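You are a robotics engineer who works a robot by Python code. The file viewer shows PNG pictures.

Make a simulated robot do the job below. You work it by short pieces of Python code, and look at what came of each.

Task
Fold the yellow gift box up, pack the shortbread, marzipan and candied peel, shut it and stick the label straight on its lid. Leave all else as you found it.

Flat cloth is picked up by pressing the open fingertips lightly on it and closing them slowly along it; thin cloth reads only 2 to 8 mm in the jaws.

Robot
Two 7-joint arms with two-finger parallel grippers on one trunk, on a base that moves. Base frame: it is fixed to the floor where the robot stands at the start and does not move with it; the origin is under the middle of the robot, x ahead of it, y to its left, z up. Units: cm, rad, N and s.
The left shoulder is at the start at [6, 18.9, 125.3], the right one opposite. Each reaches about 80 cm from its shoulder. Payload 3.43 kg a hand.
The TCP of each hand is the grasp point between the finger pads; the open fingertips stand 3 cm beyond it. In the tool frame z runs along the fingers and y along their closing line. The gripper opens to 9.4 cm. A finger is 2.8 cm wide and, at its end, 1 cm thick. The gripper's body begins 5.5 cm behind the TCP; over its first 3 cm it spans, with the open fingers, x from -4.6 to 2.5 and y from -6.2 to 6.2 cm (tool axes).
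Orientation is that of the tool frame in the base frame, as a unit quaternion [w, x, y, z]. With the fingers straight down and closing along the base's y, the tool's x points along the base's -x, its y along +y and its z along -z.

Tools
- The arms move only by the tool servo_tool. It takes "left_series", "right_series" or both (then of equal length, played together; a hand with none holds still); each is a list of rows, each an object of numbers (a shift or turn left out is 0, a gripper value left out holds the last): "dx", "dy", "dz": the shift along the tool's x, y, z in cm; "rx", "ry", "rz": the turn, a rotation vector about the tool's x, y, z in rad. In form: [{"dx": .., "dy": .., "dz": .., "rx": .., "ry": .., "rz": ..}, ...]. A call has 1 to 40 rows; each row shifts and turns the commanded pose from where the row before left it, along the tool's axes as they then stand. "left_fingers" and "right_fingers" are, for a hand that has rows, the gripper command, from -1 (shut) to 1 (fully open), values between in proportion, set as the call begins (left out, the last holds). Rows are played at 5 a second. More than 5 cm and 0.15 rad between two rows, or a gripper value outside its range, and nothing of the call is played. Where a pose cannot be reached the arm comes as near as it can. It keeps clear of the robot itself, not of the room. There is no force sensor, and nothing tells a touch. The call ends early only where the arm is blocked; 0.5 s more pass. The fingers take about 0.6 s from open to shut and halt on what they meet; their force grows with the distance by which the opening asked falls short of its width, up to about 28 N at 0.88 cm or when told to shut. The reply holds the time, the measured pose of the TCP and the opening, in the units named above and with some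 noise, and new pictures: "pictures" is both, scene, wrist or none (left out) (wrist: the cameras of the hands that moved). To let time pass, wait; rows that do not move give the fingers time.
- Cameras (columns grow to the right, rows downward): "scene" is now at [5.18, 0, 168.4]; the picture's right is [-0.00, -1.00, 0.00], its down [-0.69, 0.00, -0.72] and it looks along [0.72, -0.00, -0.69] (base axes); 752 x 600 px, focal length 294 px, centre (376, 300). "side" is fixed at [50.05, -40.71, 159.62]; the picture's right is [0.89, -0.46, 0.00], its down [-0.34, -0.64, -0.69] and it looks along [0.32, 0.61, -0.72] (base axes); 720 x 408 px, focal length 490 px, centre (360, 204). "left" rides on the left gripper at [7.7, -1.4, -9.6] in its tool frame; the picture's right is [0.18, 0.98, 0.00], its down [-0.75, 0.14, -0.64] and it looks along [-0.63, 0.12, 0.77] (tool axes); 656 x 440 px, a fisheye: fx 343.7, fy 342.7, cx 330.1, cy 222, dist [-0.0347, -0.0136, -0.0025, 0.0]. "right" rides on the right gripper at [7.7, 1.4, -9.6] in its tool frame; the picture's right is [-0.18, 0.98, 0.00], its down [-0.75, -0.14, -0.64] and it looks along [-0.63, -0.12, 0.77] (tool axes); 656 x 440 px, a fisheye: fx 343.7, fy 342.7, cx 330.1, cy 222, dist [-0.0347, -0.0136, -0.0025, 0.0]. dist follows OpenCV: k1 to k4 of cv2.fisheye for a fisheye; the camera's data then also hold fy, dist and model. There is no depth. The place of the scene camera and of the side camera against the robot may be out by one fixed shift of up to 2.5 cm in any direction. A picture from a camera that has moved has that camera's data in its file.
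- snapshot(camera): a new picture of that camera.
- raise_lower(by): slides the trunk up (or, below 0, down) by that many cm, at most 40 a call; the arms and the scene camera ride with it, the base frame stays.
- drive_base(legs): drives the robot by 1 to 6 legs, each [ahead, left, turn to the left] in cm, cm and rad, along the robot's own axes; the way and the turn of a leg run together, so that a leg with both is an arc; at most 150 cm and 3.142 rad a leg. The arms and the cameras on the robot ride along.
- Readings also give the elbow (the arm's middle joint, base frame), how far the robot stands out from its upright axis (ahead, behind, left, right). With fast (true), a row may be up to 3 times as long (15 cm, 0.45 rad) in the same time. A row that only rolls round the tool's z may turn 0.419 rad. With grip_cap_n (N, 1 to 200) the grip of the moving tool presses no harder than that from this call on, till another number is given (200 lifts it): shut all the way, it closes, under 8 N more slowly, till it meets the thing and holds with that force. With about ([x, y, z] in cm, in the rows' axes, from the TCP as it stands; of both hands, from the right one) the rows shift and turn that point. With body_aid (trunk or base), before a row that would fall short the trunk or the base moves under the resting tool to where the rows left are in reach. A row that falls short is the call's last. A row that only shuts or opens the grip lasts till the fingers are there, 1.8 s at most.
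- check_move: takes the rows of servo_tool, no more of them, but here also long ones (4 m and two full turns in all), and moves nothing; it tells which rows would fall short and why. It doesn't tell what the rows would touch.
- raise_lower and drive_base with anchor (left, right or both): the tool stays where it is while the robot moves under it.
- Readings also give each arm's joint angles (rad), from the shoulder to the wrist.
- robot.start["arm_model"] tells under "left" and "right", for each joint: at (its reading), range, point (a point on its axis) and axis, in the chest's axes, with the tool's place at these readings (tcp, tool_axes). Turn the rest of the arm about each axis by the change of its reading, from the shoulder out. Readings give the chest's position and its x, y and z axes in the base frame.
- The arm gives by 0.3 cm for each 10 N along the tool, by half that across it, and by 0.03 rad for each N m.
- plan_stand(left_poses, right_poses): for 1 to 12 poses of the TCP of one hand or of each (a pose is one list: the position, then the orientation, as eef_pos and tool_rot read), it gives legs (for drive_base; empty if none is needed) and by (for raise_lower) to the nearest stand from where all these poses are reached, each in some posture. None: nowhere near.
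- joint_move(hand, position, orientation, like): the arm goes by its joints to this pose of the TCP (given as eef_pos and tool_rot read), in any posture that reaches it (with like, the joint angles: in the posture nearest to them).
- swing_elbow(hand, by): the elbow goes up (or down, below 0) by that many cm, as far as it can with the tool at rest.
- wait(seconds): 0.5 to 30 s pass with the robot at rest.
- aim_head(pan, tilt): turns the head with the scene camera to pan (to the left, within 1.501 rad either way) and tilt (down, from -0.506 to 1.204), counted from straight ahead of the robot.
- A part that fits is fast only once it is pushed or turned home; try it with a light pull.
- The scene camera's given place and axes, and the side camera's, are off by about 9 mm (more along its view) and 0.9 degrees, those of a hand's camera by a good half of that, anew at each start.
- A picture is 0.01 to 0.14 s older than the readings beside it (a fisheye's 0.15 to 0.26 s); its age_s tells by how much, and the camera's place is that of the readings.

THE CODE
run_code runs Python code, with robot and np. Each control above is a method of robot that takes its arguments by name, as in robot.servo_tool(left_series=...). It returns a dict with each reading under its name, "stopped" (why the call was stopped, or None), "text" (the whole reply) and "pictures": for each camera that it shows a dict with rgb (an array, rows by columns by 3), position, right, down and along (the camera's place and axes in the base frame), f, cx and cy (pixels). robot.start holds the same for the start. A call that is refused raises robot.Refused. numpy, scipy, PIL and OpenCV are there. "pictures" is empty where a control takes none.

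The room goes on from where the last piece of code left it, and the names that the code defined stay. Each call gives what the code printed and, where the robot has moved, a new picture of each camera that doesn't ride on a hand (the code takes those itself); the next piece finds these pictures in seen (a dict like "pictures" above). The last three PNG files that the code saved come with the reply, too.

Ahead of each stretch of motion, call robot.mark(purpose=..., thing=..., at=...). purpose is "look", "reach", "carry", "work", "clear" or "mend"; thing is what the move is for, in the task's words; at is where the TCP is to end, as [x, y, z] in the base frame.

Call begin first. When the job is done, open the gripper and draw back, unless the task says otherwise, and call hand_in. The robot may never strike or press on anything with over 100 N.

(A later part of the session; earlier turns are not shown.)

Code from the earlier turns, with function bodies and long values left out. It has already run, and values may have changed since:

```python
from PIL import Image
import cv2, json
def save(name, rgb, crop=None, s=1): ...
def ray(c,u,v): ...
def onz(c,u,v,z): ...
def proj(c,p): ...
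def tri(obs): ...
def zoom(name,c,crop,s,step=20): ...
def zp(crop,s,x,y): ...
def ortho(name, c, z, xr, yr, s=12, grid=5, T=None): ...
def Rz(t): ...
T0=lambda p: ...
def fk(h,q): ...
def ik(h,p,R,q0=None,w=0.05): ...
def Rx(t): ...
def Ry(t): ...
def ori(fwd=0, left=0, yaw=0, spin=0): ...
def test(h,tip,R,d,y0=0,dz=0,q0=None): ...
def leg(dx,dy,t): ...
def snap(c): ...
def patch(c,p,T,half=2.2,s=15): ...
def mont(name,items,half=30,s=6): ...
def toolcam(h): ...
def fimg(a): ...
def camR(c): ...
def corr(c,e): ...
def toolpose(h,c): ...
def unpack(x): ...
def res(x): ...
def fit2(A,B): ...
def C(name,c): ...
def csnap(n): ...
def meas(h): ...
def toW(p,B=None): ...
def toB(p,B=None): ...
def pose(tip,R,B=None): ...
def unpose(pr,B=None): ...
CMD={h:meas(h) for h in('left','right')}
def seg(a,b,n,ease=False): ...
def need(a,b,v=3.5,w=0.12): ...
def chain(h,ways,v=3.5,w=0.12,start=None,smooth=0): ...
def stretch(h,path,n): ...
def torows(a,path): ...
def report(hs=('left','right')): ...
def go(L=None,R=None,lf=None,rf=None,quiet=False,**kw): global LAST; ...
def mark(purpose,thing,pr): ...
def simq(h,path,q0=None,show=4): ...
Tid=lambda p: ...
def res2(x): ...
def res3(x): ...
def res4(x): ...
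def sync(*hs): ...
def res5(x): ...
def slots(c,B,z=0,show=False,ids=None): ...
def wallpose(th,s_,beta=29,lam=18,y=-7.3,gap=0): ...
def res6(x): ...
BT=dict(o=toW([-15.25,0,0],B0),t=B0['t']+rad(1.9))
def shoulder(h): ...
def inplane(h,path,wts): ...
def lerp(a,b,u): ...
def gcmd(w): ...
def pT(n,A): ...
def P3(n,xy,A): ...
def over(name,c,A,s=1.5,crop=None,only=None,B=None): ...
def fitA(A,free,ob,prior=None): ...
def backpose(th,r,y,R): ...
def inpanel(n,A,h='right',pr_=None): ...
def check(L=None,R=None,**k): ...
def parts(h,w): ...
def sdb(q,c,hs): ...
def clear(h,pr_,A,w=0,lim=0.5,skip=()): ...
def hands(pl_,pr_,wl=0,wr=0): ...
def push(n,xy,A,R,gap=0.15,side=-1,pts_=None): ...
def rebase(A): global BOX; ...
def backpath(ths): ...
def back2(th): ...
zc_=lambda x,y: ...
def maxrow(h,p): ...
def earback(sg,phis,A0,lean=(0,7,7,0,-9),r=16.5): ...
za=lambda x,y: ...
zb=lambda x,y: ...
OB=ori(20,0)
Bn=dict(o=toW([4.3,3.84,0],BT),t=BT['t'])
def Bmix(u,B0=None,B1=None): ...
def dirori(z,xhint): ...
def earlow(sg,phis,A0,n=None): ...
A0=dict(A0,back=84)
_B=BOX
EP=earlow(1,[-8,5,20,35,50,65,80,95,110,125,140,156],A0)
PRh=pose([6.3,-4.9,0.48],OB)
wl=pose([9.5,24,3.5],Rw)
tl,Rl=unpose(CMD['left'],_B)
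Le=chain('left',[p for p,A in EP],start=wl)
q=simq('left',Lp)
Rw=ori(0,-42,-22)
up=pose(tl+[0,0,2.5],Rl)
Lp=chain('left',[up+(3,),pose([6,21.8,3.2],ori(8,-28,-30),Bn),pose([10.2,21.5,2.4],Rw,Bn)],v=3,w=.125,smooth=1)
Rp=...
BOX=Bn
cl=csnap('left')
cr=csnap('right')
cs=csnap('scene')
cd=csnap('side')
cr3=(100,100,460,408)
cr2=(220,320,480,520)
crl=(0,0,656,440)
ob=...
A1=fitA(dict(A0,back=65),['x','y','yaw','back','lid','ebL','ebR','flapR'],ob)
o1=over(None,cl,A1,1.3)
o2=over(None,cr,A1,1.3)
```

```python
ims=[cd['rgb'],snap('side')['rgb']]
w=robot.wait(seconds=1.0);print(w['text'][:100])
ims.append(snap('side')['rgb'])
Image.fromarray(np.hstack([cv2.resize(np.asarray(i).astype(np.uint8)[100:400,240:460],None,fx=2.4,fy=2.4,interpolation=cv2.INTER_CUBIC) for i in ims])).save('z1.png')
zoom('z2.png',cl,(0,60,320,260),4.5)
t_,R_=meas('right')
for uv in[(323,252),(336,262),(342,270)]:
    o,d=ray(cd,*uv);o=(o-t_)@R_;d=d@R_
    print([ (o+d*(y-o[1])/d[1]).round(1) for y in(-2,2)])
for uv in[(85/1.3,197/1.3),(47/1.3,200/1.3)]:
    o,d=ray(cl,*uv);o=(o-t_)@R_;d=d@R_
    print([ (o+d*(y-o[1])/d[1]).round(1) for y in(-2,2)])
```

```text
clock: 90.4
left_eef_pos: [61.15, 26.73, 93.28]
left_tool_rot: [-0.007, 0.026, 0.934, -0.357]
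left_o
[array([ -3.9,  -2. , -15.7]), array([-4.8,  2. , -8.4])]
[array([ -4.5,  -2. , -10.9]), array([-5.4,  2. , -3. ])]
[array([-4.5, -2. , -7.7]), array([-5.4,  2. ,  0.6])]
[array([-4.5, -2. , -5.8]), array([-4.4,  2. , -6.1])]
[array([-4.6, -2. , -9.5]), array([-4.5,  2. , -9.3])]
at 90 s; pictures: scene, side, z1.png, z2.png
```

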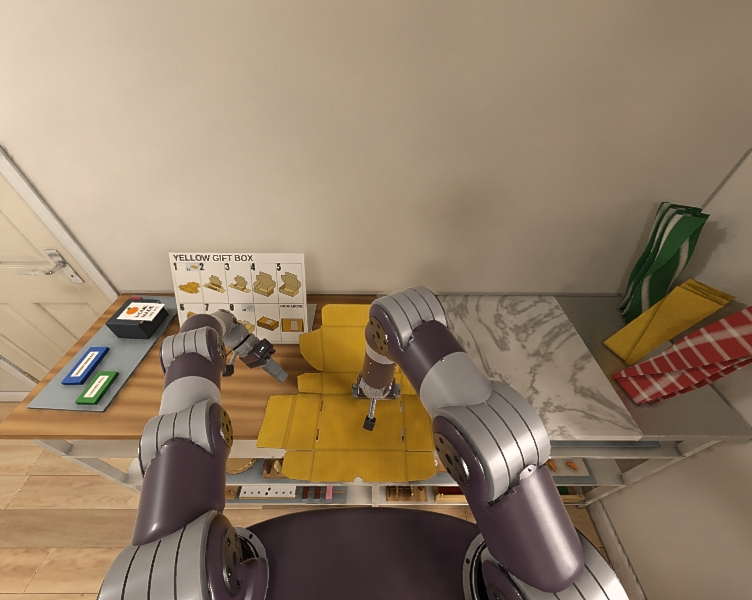

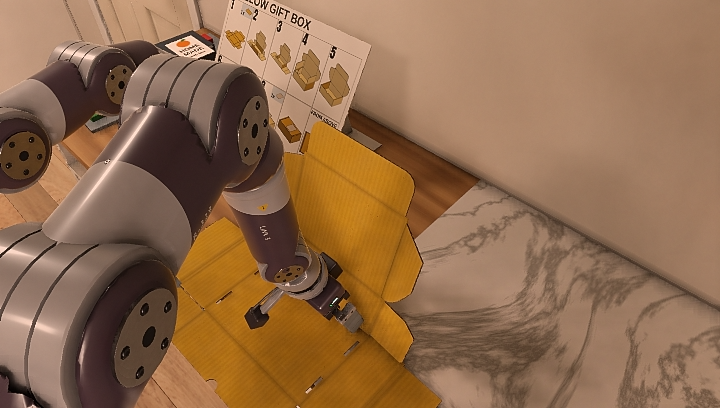

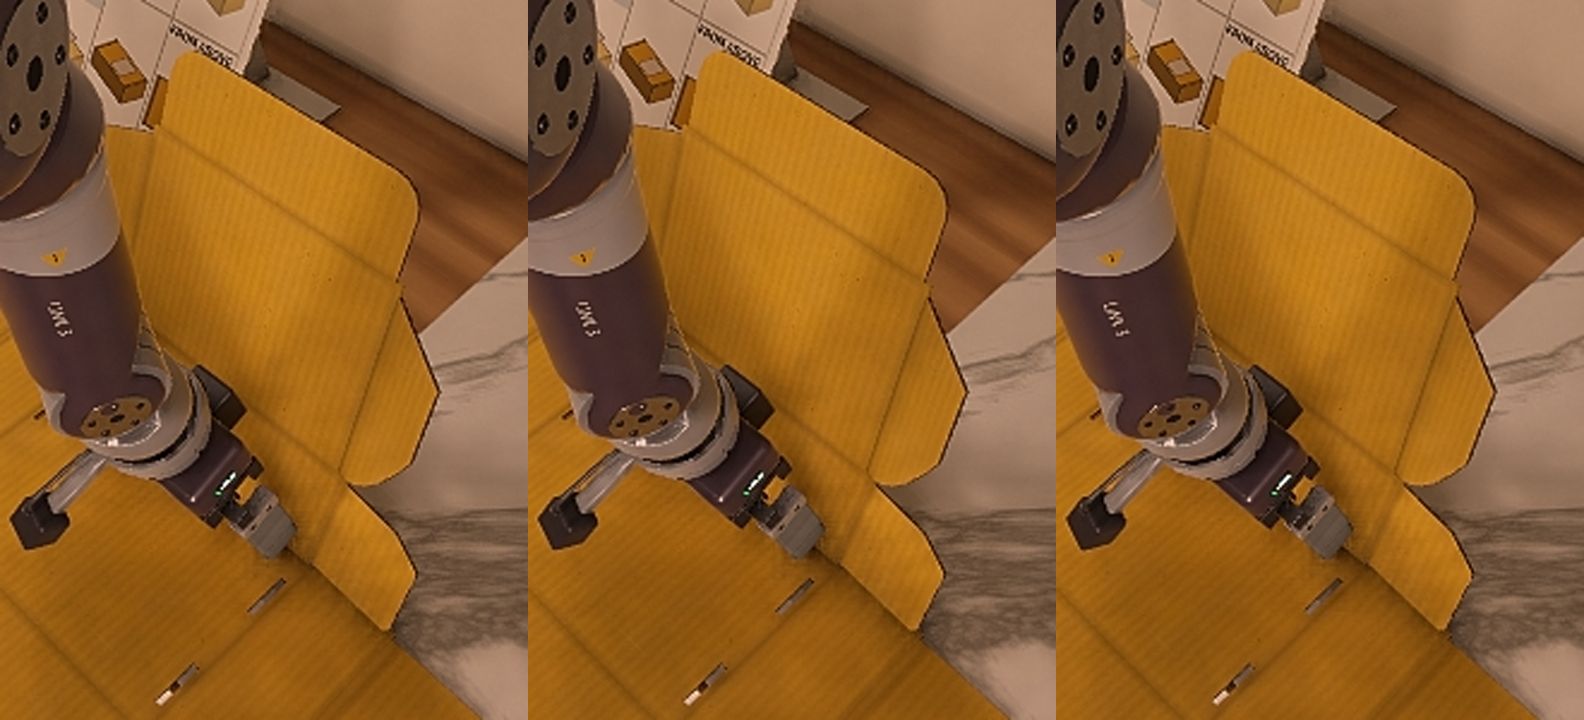

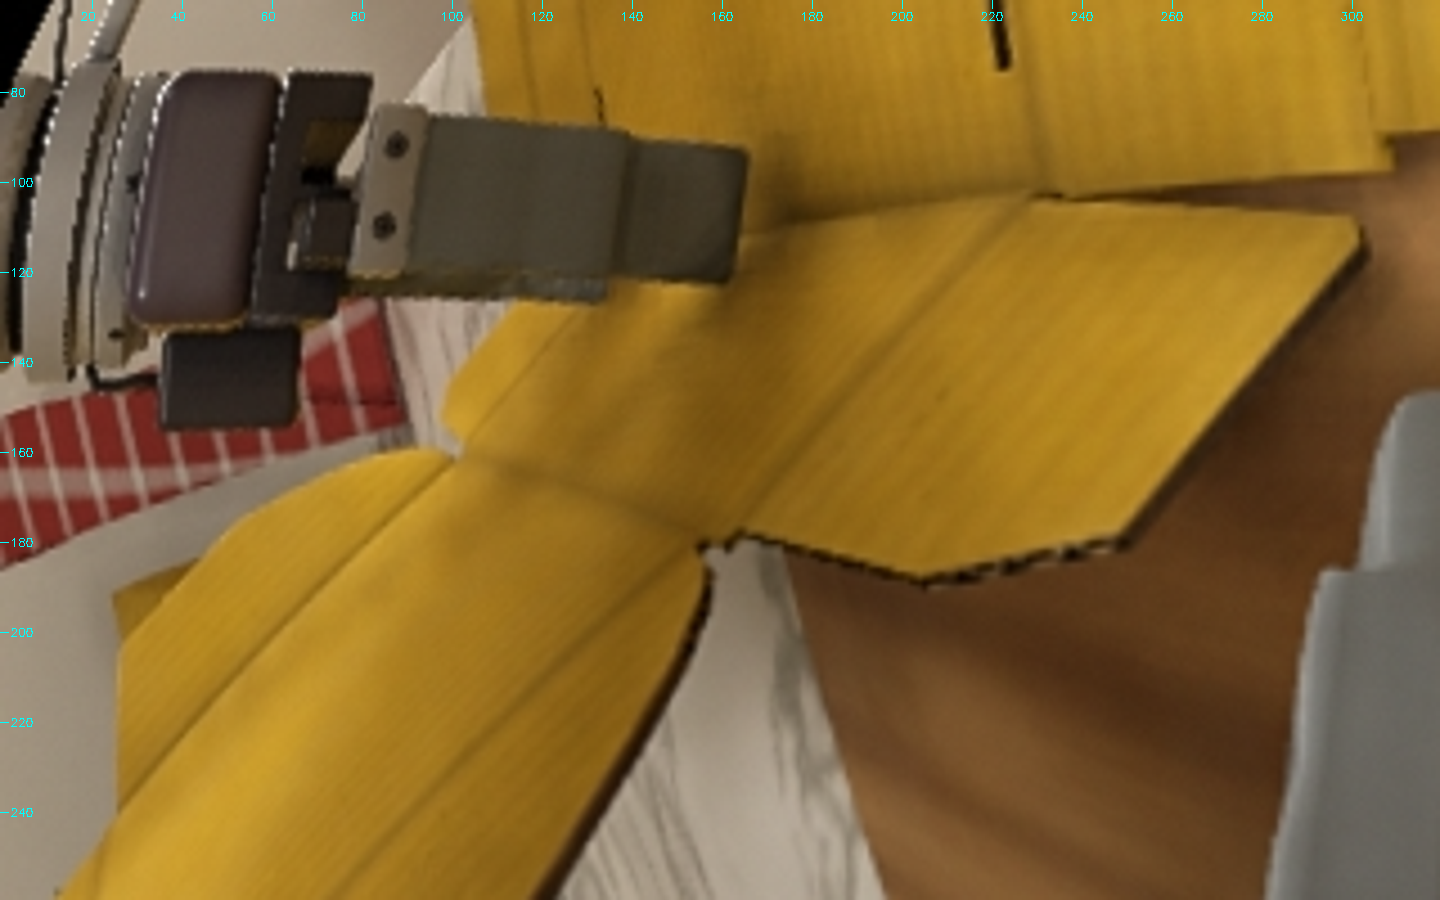

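```python
A0=rebase(dict(A1,x=-0.22,y=-0.4))
sync('right')
Rp=chain('right',[pose([5.8,-4.7,0.72],OB)+(1,),pose([5.55,-4.7,0.4],OB)+(1,),pose([5.6,-4.7,-0.02],OB)+(2,)])
mark('work','yellow gift box',Rp[-1])
go(None,Rp)
cl=csnap('left');cr=csnap('right');cs=csnap('scene');cd=csnap('side')
o1=over(None,cl,A0,1.3);o2=over(None,cr,A0,1.3);Image.fromarray(np.hstack([o1,o2])).save('o1.png')
over('o3.png',cd,A0,3,(100,100,460,408));
```

```text
box in T [4.08 3.44 0.  ] -0.4
left tip [10.55 22.34  2.71] err [ 0.02 -0.   -0.02] rot [-0.1 -0.1  0. ] open 0.0 q [ 0.39  1.65 -0.25  0.88 -2.64 -1.44  2.14]
right tip [ 5.55 -4.62  0.43] err [-0.05  0.08  0.45] rot [ 0.1 -0.3  0.1] open 9.41 q [-0.49  0.88  0.41  1.7   0.81 -0.23 -0.32]
at 91 s; pictures: scene, side, o1.png, o3.png
```

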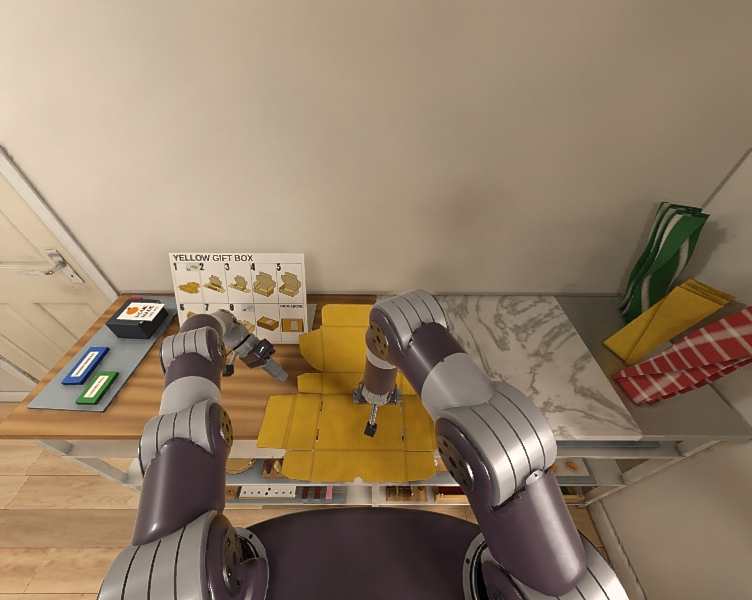

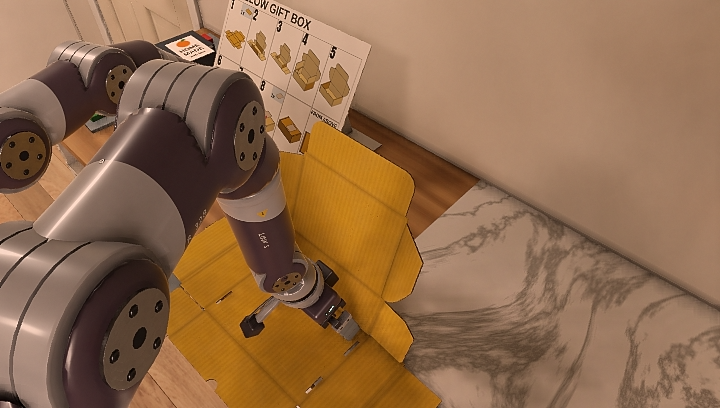

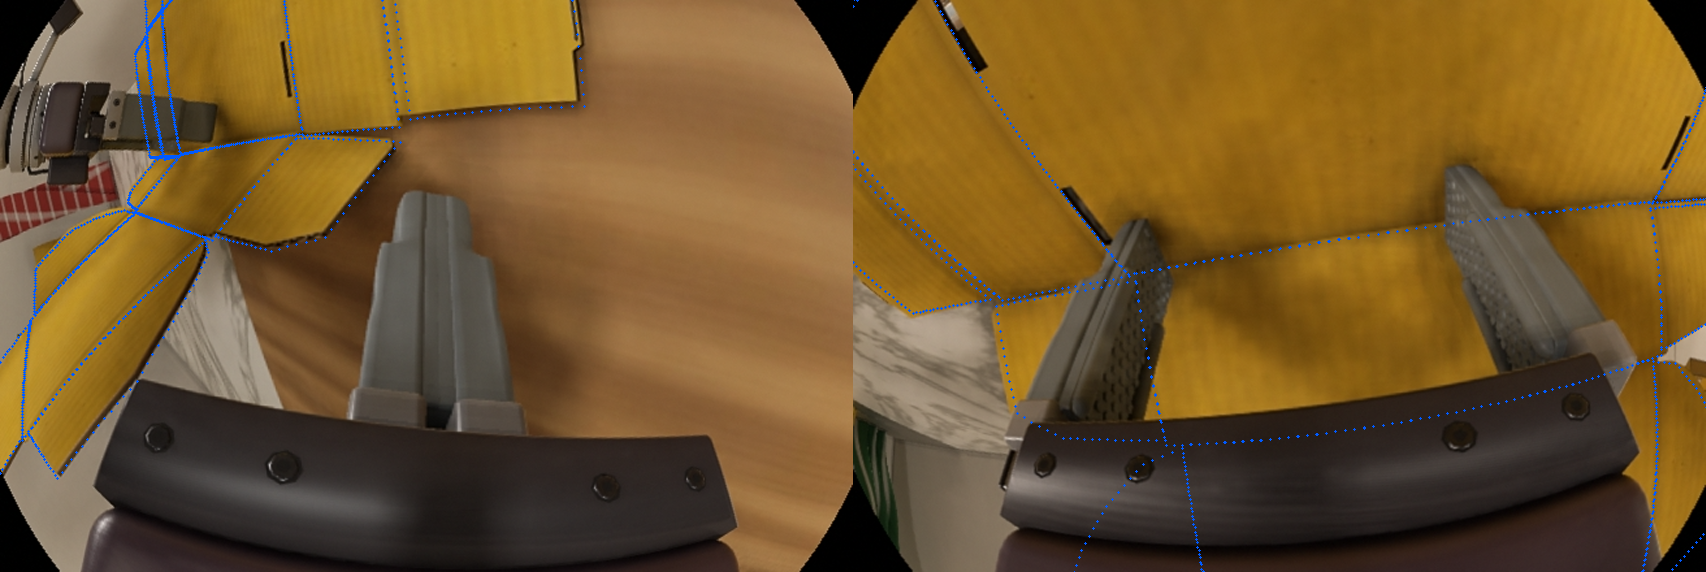

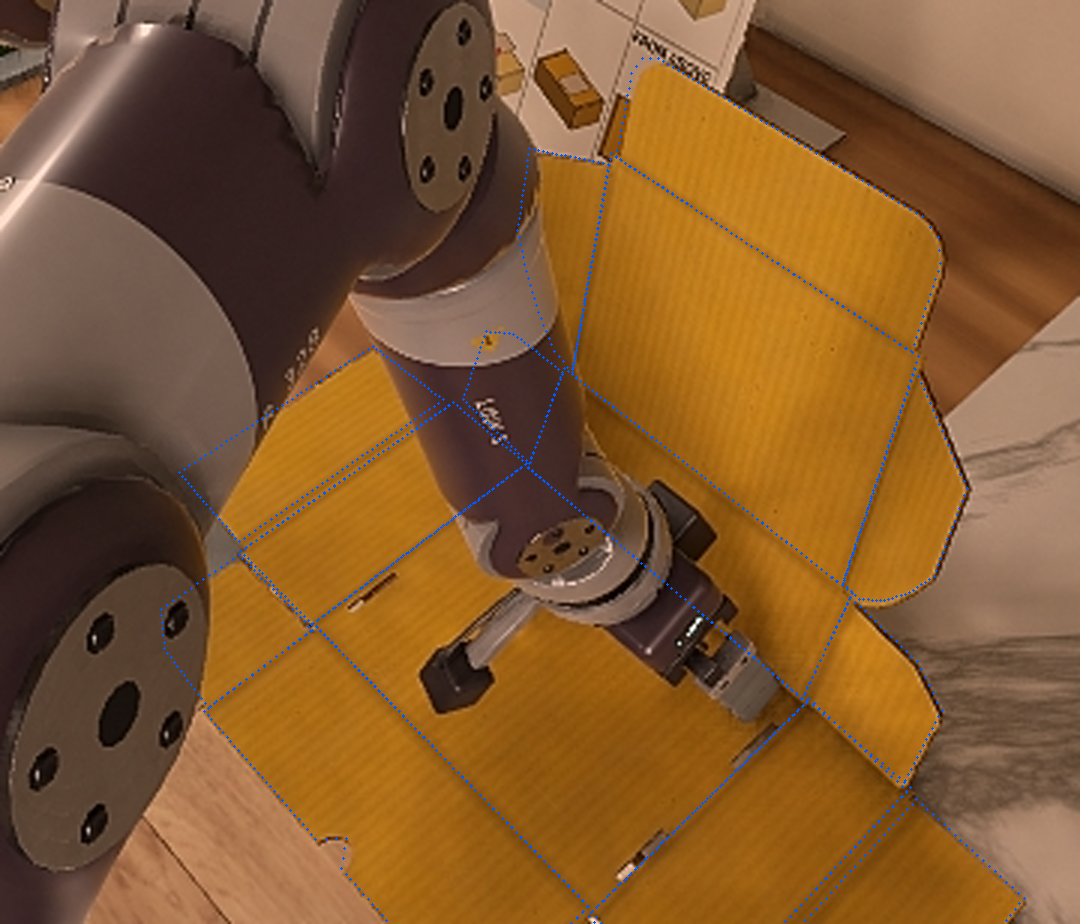

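```python
def earp(sg,ph,th,h,r=5.4,n=None):
    n=n or ('ebL' if sg>0 else 'ebR');A=dict(A0);A[n]=ph;A['back']=th
    tilt=np.interp(ph,[0,45,100,156],[44,47,56,58]);yaw=np.interp(ph,[-8,20,45,100,156],[-24,-12,2,28,48])
    return push(n,(7.6+h,sg*(11.3+r)),A,ori(0,-sg*tilt,sg*yaw)),A
EP=[earp(1,ph,th,h,r) for ph,th,h,r in[(-5,62,1.6,5.6),(3,70,1.7,5.5),(15,76,1.9,5.4),(30,80,2.2,5.4),(45,81,2.5,5.4),(60,81,2.8,5.4),(75,81,3,5.4),(92,80,3,5.4)]]
pre=pose([12.2,17.6,1.5],ori(0,-44,-24))
print(clear('left',pre,A0,0,1.5))
for p,A in EP:
    t,R=unpose(p);print(A['ebL'],t.round(2),clear('left',p,A,0,1.5,skip=('ebL',)),clear('left',p,dict(A,back=88),0,1.0,skip=('ebL',)))
Lp=chain('left',[pose([12,20,2],ori(0,-43,-23))+(2,),pre+(2,)]+[p for p,A in EP],v=1.5,w=.1,smooth=1)
print(len(Lp),maxrow('left',Lp));simq('left',Lp,show=3);print(check(L=Lp))
```

```text
['tip+/ebL 1.3', 'mid+/ebL 1.5', 'tip-/ebL 0.5', 'mid-/ebL 0.3']
-5 [10.41 16.72  0.17] [] []
3 [ 9.6  16.89  0.93] ['tip+/outL 1.0', 'tip-/outL 1.3', 'tip+/topL 1.4'] []
15 [ 8.3  16.96  1.63] ['tip+/outL 1.2', 'tip+/topL 1.3'] []
30 [ 6.67 16.77  2.25] [] []
45 [ 5.25 16.16  2.75] [] []
60 [ 4.07 15.14  3.24] [] []
75 [ 3.21 13.81  3.58] [] []
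92 [ 2.77 12.07  3.75] [] []
19 (np.float64(1.44), np.float64(0.074))
2 [ 0.32  1.81 -0.27  0.6  -2.61 -1.57  2.24] 0.0 0.0 dq 0.05 wrist [ 59.  37. -18.]
5 [ 0.31  1.67 -0.21  0.89 -2.57 -1.38  2.16] 0.0 0.0 dq 0.13 wrist [ 57.  35. -20.]
8 [ 0.35  1.48 -0.13  1.21 -2.46 -1.19  2.08] 0.0 0.0 dq 0.09 wrist [ 53.  36. -19.]
11 [ 0.41  1.32 -0.04  1.48 -2.27 -1.02  1.97] 0.0 0.0 dq 0.09 wrist [ 47.  37. -19.]
14 [ 0.44  1.21  0.05  1.68 -2.   -0.93  1.8 ] 0.0 0.0 dq 0.09 wrist [ 42.  36. -19.]
17 [ 0.45  1.15  0.16  1.83 -1.67 -0.93  1.58] 0.0 0.0 dq 0.12 wrist [ 37.  34. -20.]
18 [ 0.44  1.13  0.2   1.87 -1.55 -0.95  1.5 ] 0.0 0.0 dq 0.12 wrist [ 35.  33. -20.]
every row is in reach
every row is in reach
at 91 s; pictures: scene, side
```

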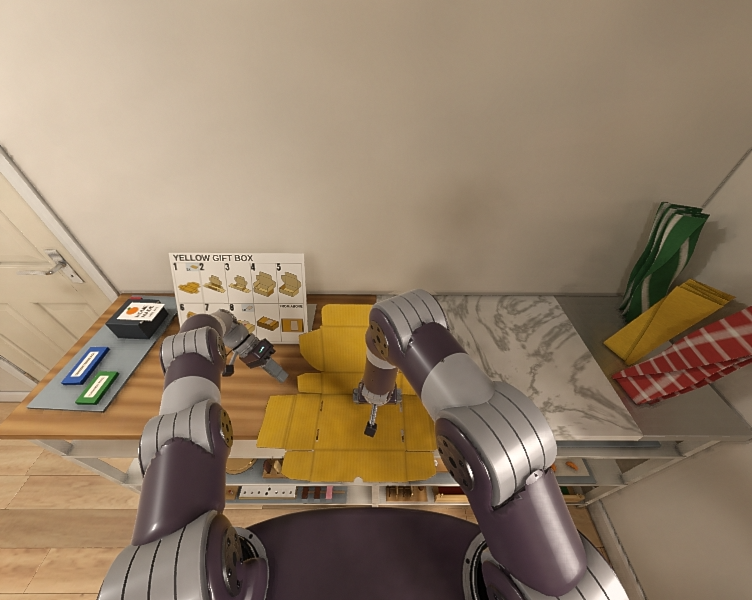

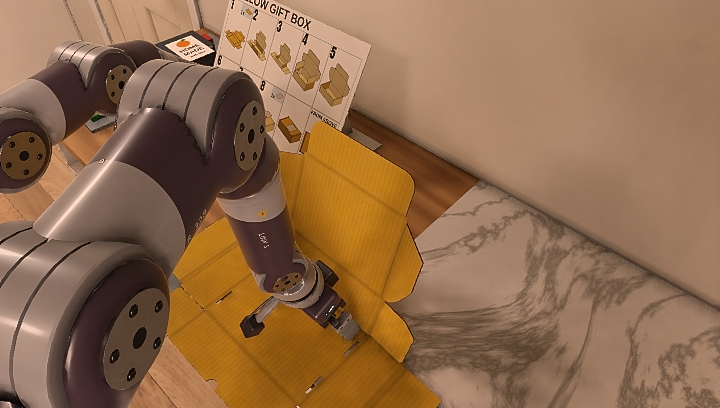

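```python
ways=[pose([12.3,20,1.8],ori(0,-43,-21))+(2,),pose([12.4,17.4,1.15],ori(0,-44,-21))+(2,),pose([10.5,16.8,1.15],ori(0,-44,-22))+(2,),pose([9.5,16.8,1.25],ori(0,-44,-19))+(1,)]+[p for p,A in EP[2:]]
Lp=chain('left',ways,v=1.5,w=.1,smooth=1)
print([clear('left',p,A0,0,0.5) for p in Lp[:5]])
mark('reach','back left ear of the yellow gift box',Lp[3])
go(Lp[:4],quiet=True)
mark('work','back left ear of the yellow gift box',Lp[-1])
go(Lp[4:])
def look(A,crop2=(220,320,480,520),crop3=(100,100,460,408)):
    global cl,cr,cs,cd
    cl=csnap('left');cr=csnap('right');cs=csnap('scene');cd=csnap('side')
    o1=over(None,cl,A,1.3);o2=over(None,cr,A,1.3);Image.fromarray(np.hstack([o1,o2])).save('o1.png')
    over('o2.png',cs,A,4,crop2);over('o3.png',cd,A,3,crop3)
look(dict(A0,back=80,ebL=92))
```

```text
[[], [], [], ['mid-/ebL 0.0'], ['tip-/ebL 0.1', 'mid-/ebL -0.4']]
left tip [ 2.69 12.1   3.8 ] err [-0.09  0.03  0.05] rot [ 0.2 -0.   0.4] open 0.0 q [ 0.44  1.12  0.21  1.88 -1.53 -0.95  1.48]
right tip [ 5.62 -4.53  0.31] err [0.02 0.17 0.33] rot [-0.1 -0.2  0.4] open 9.41 q [-0.49  0.88  0.41  1.7   0.8  -0.22 -0.32]
at 96 s; pictures: scene, side, o1.png, o2.png, o3.png
```

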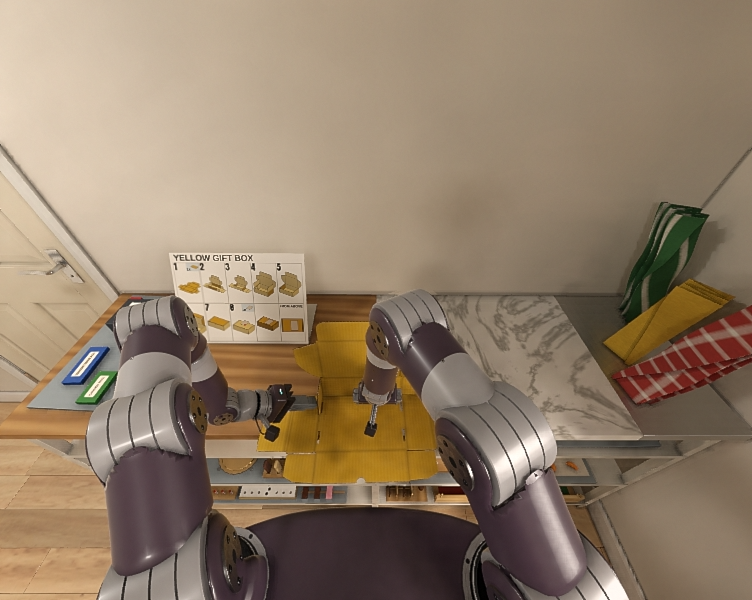

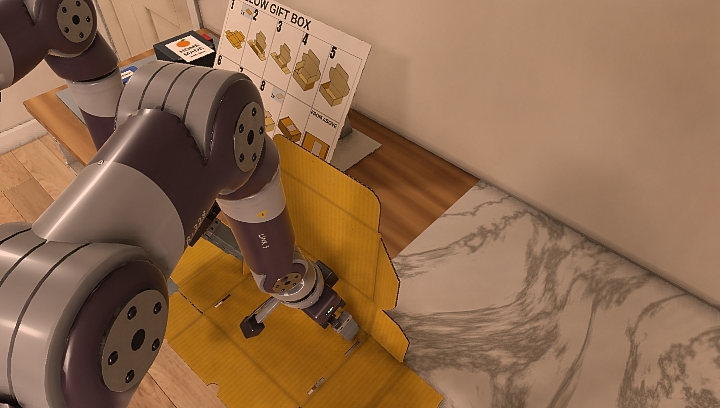

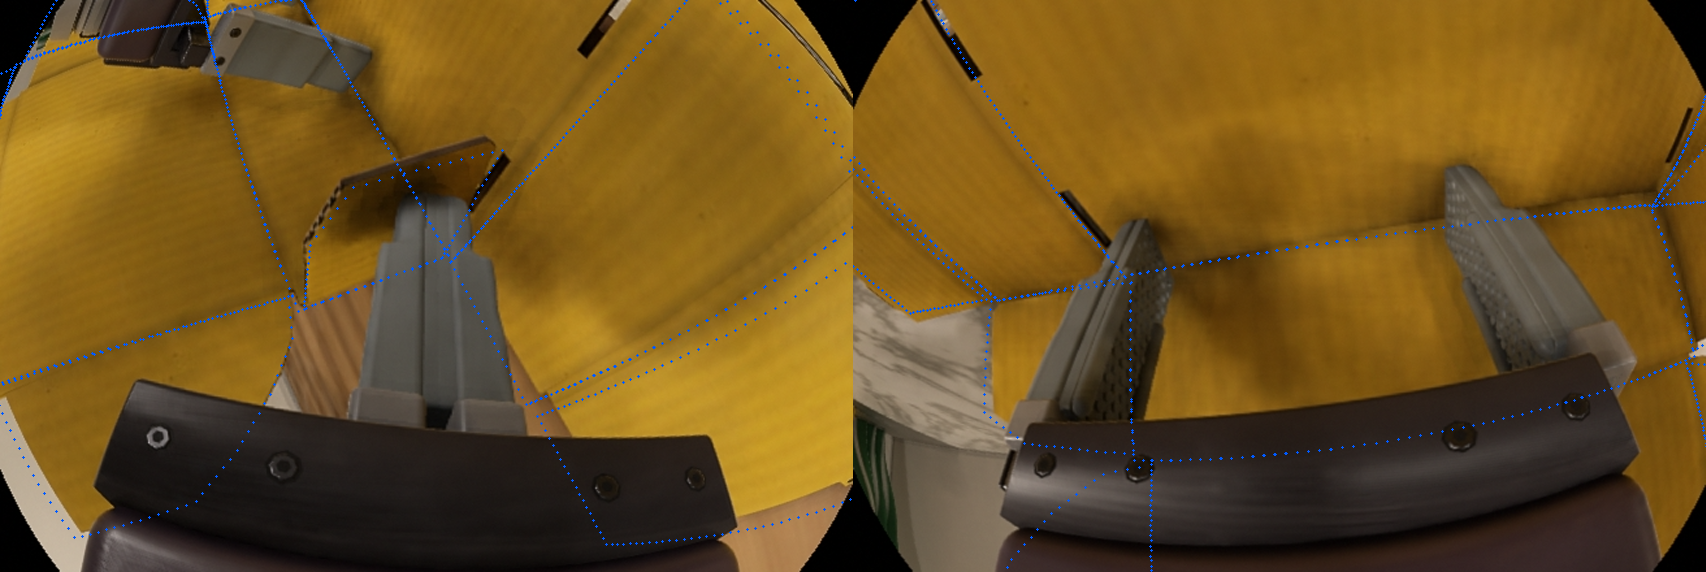

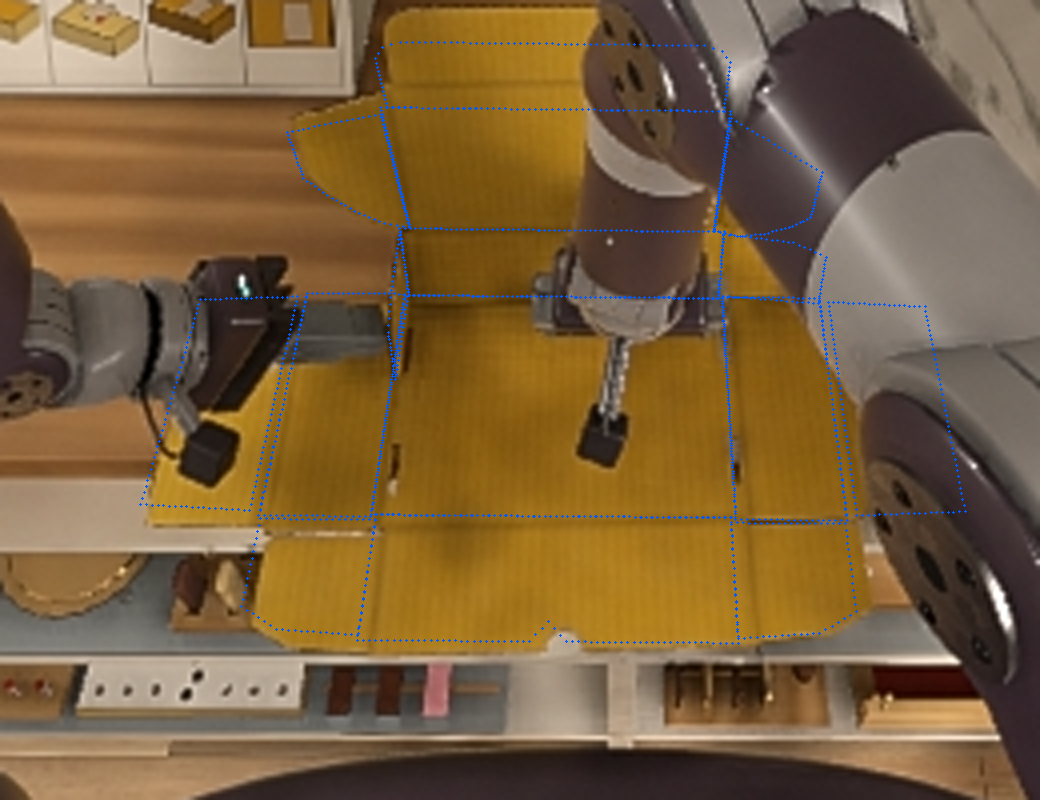

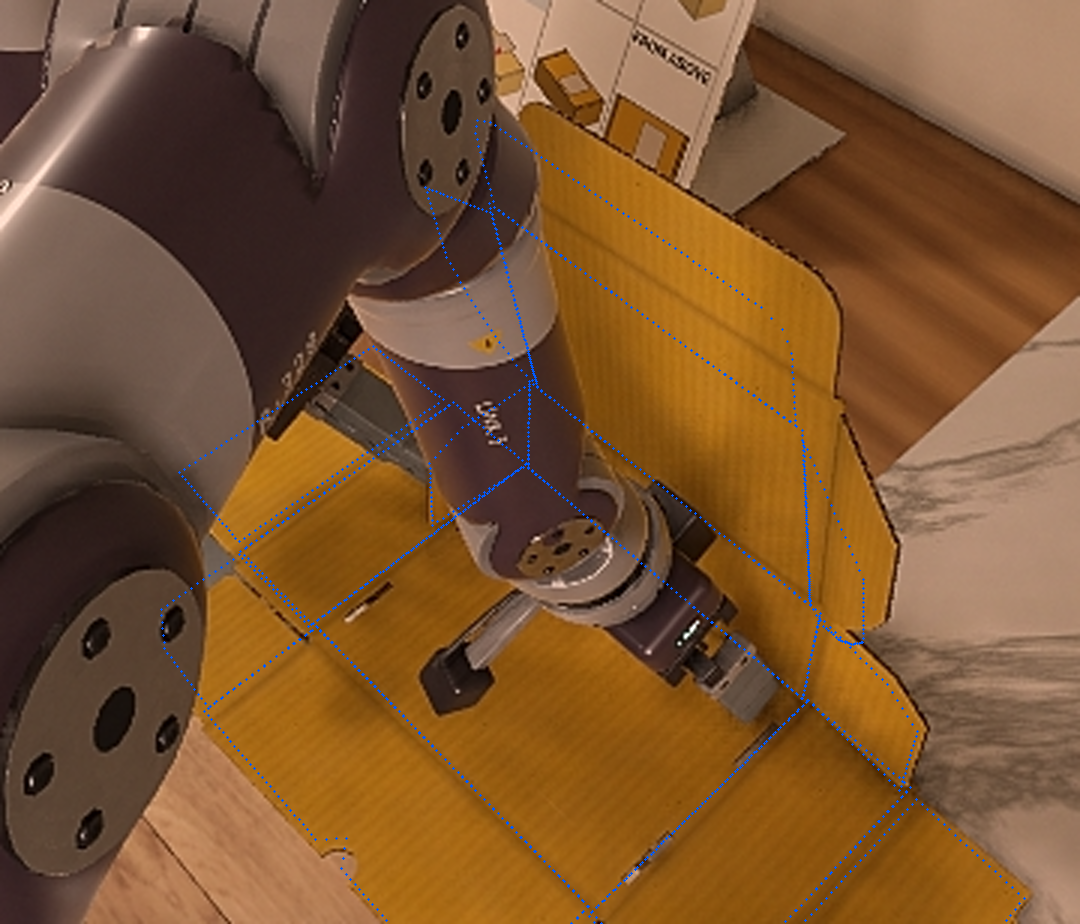

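```python
crr=(0,0,656,440)
def zr(x,y): return zp(crr,1.3,x-853,y)
def zl(x,y): return zp(crr,1.3,x,y)
def zs(x,y): return zp(cr2,4,x,y)
def zd(x,y): return zp(cr3,3,x,y)
ob=[(cd,'lid',(29.4,-10.6),zd(838,405)),(cd,'ebR',(7.9,-18.55),zd(908,787)),(cd,'ebR',(12.9,-18.55),zd(929,727)),(cd,'flapR',(26.6,-16.8),zd(900,542)),(cd,'inR',(7.1,-26.35),zd(1029,892)),
(cl,'ebL',(7.9,18.55),zl(490,140)),(cl,'ebL',(12.9,18.55),zl(342,182)),(cl,'ebL',(14.1,16.2),zl(305,243)),(cl,'ebL',(14.4,11.3),zl(303,306)),
(cs,'front',(-13.6,0),zs(562,630)),(cs,'inL',(-7.1,26.35),zs(150,524)),(cs,'flapL',(26.6,16.8),zs(295,122)),(cs,'lid',(29.4,10.6),zs(385,90)),
(cr,'base',(7.6,11.6),zr(1655,193)),(cr,'outR',(7.7,-18.7),zr(914,320)),(cl,'base',(-4,11.08),zl(612,18)),(cl,'base',(4,11.08),zl(488,184))]
A1=fitA(dict(A0,back=75,ebL=95),['x','y','yaw','back','lid','ebL'],ob)
print(inpanel('ebL',A1,'left'))
o1=over(None,cl,A1,1.3);o2=over(None,cr,A1,1.3);Image.fromarray(np.hstack([o1,o2])).save('o1.png')
```

```text
{'x': -0.34, 'y': -0.62, 'yaw': 2.13, 'back': 75.72, 'lid': 10.95, 'ebL': 87.54} res [  1.   0.   1.   1.   1.  -0.   1.   3.   3.   1.   7.  -2.  -1.   2.
  -2.  -1.   2.  -5.   1.  -0.  -0.   1.  -0.  -0.   1.  -0.   1.   1.
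  66. -11.   1.   3.   0.   1.]
[[10.4 16.3 -1.1]
 [11.  17.4 -0. ]
 [ 9.3 17.5 -1.1]
 [11.6 15.1 -1.1]
 [ 9.9 15.2 -2.2]
 [10.5 16.3 -4.2]]
at 96 s; pictures: o1.png
```

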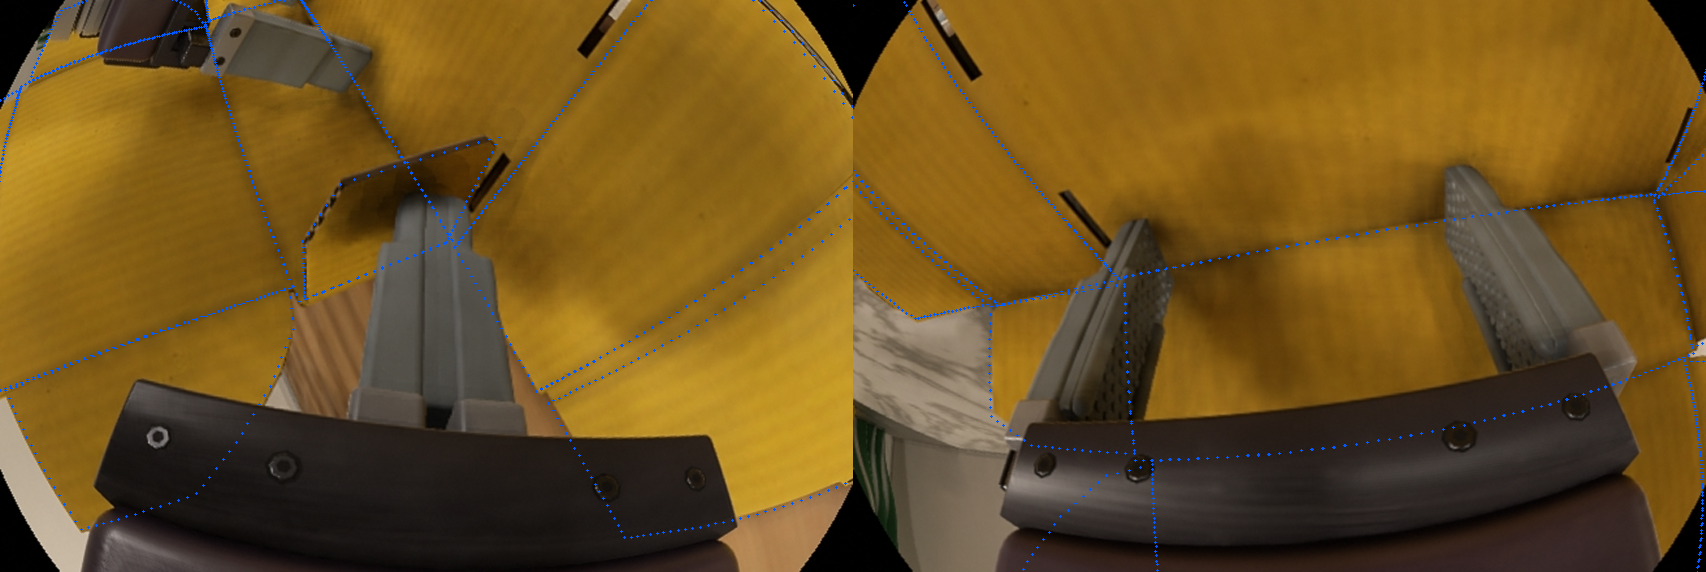

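```python
A0=rebase(A1)
EP2=[earp(1,ph,th,h,r) for ph,th,h,r in[(102,75,2.7,5.3),(116,74,2.4,5.3),(130,72,2.2,5.3),(142,70,2.0,5.3),(152,68,2.0,5.3)]]
for p,A in EP2: print(A['ebL'],unpose(p)[0].round(2),clear('left',p,A,0,1.5,skip=('ebL',)),hands(p,CMD['right'],0,9.4))
Lp=chain('left',[p for p,A in EP2],v=1.0,w=.1,smooth=1)
Rp=[(CMD['right'][0]+[0,0,-0.13],CMD['right'][1])]
print(len(Lp),maxrow('left',Lp));simq('left',Lp,show=3)
mark('work','back left ear of the yellow gift box',Lp[-1])
go(Lp,Rp)
look(dict(A0,back=68,ebL=152))
```

```text
box in T [3.74 2.82 0.  ] 1.8
102 [ 3.13 11.    3.84] [] (7.4, 'tip-', 'root+')
116 [3.43 9.52 3.54] [] (6.0, 'tip-', 'root+')
130 [4.19 8.18 3.27] [] (4.8, 'tip-', 'mid+')
142 [4.86 7.42 2.97] [] (4.1, 'tip-', 'mid+')
152 [5.58 6.88 2.82] [] (3.5, 'tip-', 'mid+')
9 (np.float64(0.9), np.float64(0.059))
2 [ 0.37  1.1   0.29  1.95 -1.24 -1.04  1.34] 0.0 0.0 dq 0.09 wrist [ 32.  29. -21.]
5 [ 0.27  1.11  0.34  1.98 -0.99 -1.13  1.29] 0.0 0.0 dq 0.08 wrist [ 31.  26. -21.]
8 [ 0.15  1.12  0.37  1.98 -0.76 -1.24  1.3 ] 0.0 0.0 dq 0.09 wrist [ 31.  23. -22.]
left tip [5.39 6.78 2.88] err [-0.19 -0.11  0.06] rot [-0.2  0.2  0.1] open 0.0 q [ 0.15  1.14  0.35  2.   -0.75 -1.25  1.3 ]
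right tip [ 5.73 -4.25  0.33] err [-0.05  0.04  0.48] rot [-0.  -0.2  0.2] open 9.41 q [-0.49  0.88  0.41  1.7   0.8  -0.23 -0.32]
at 98 s; pictures: scene, side, o1.png, o2.png, o3.png
```

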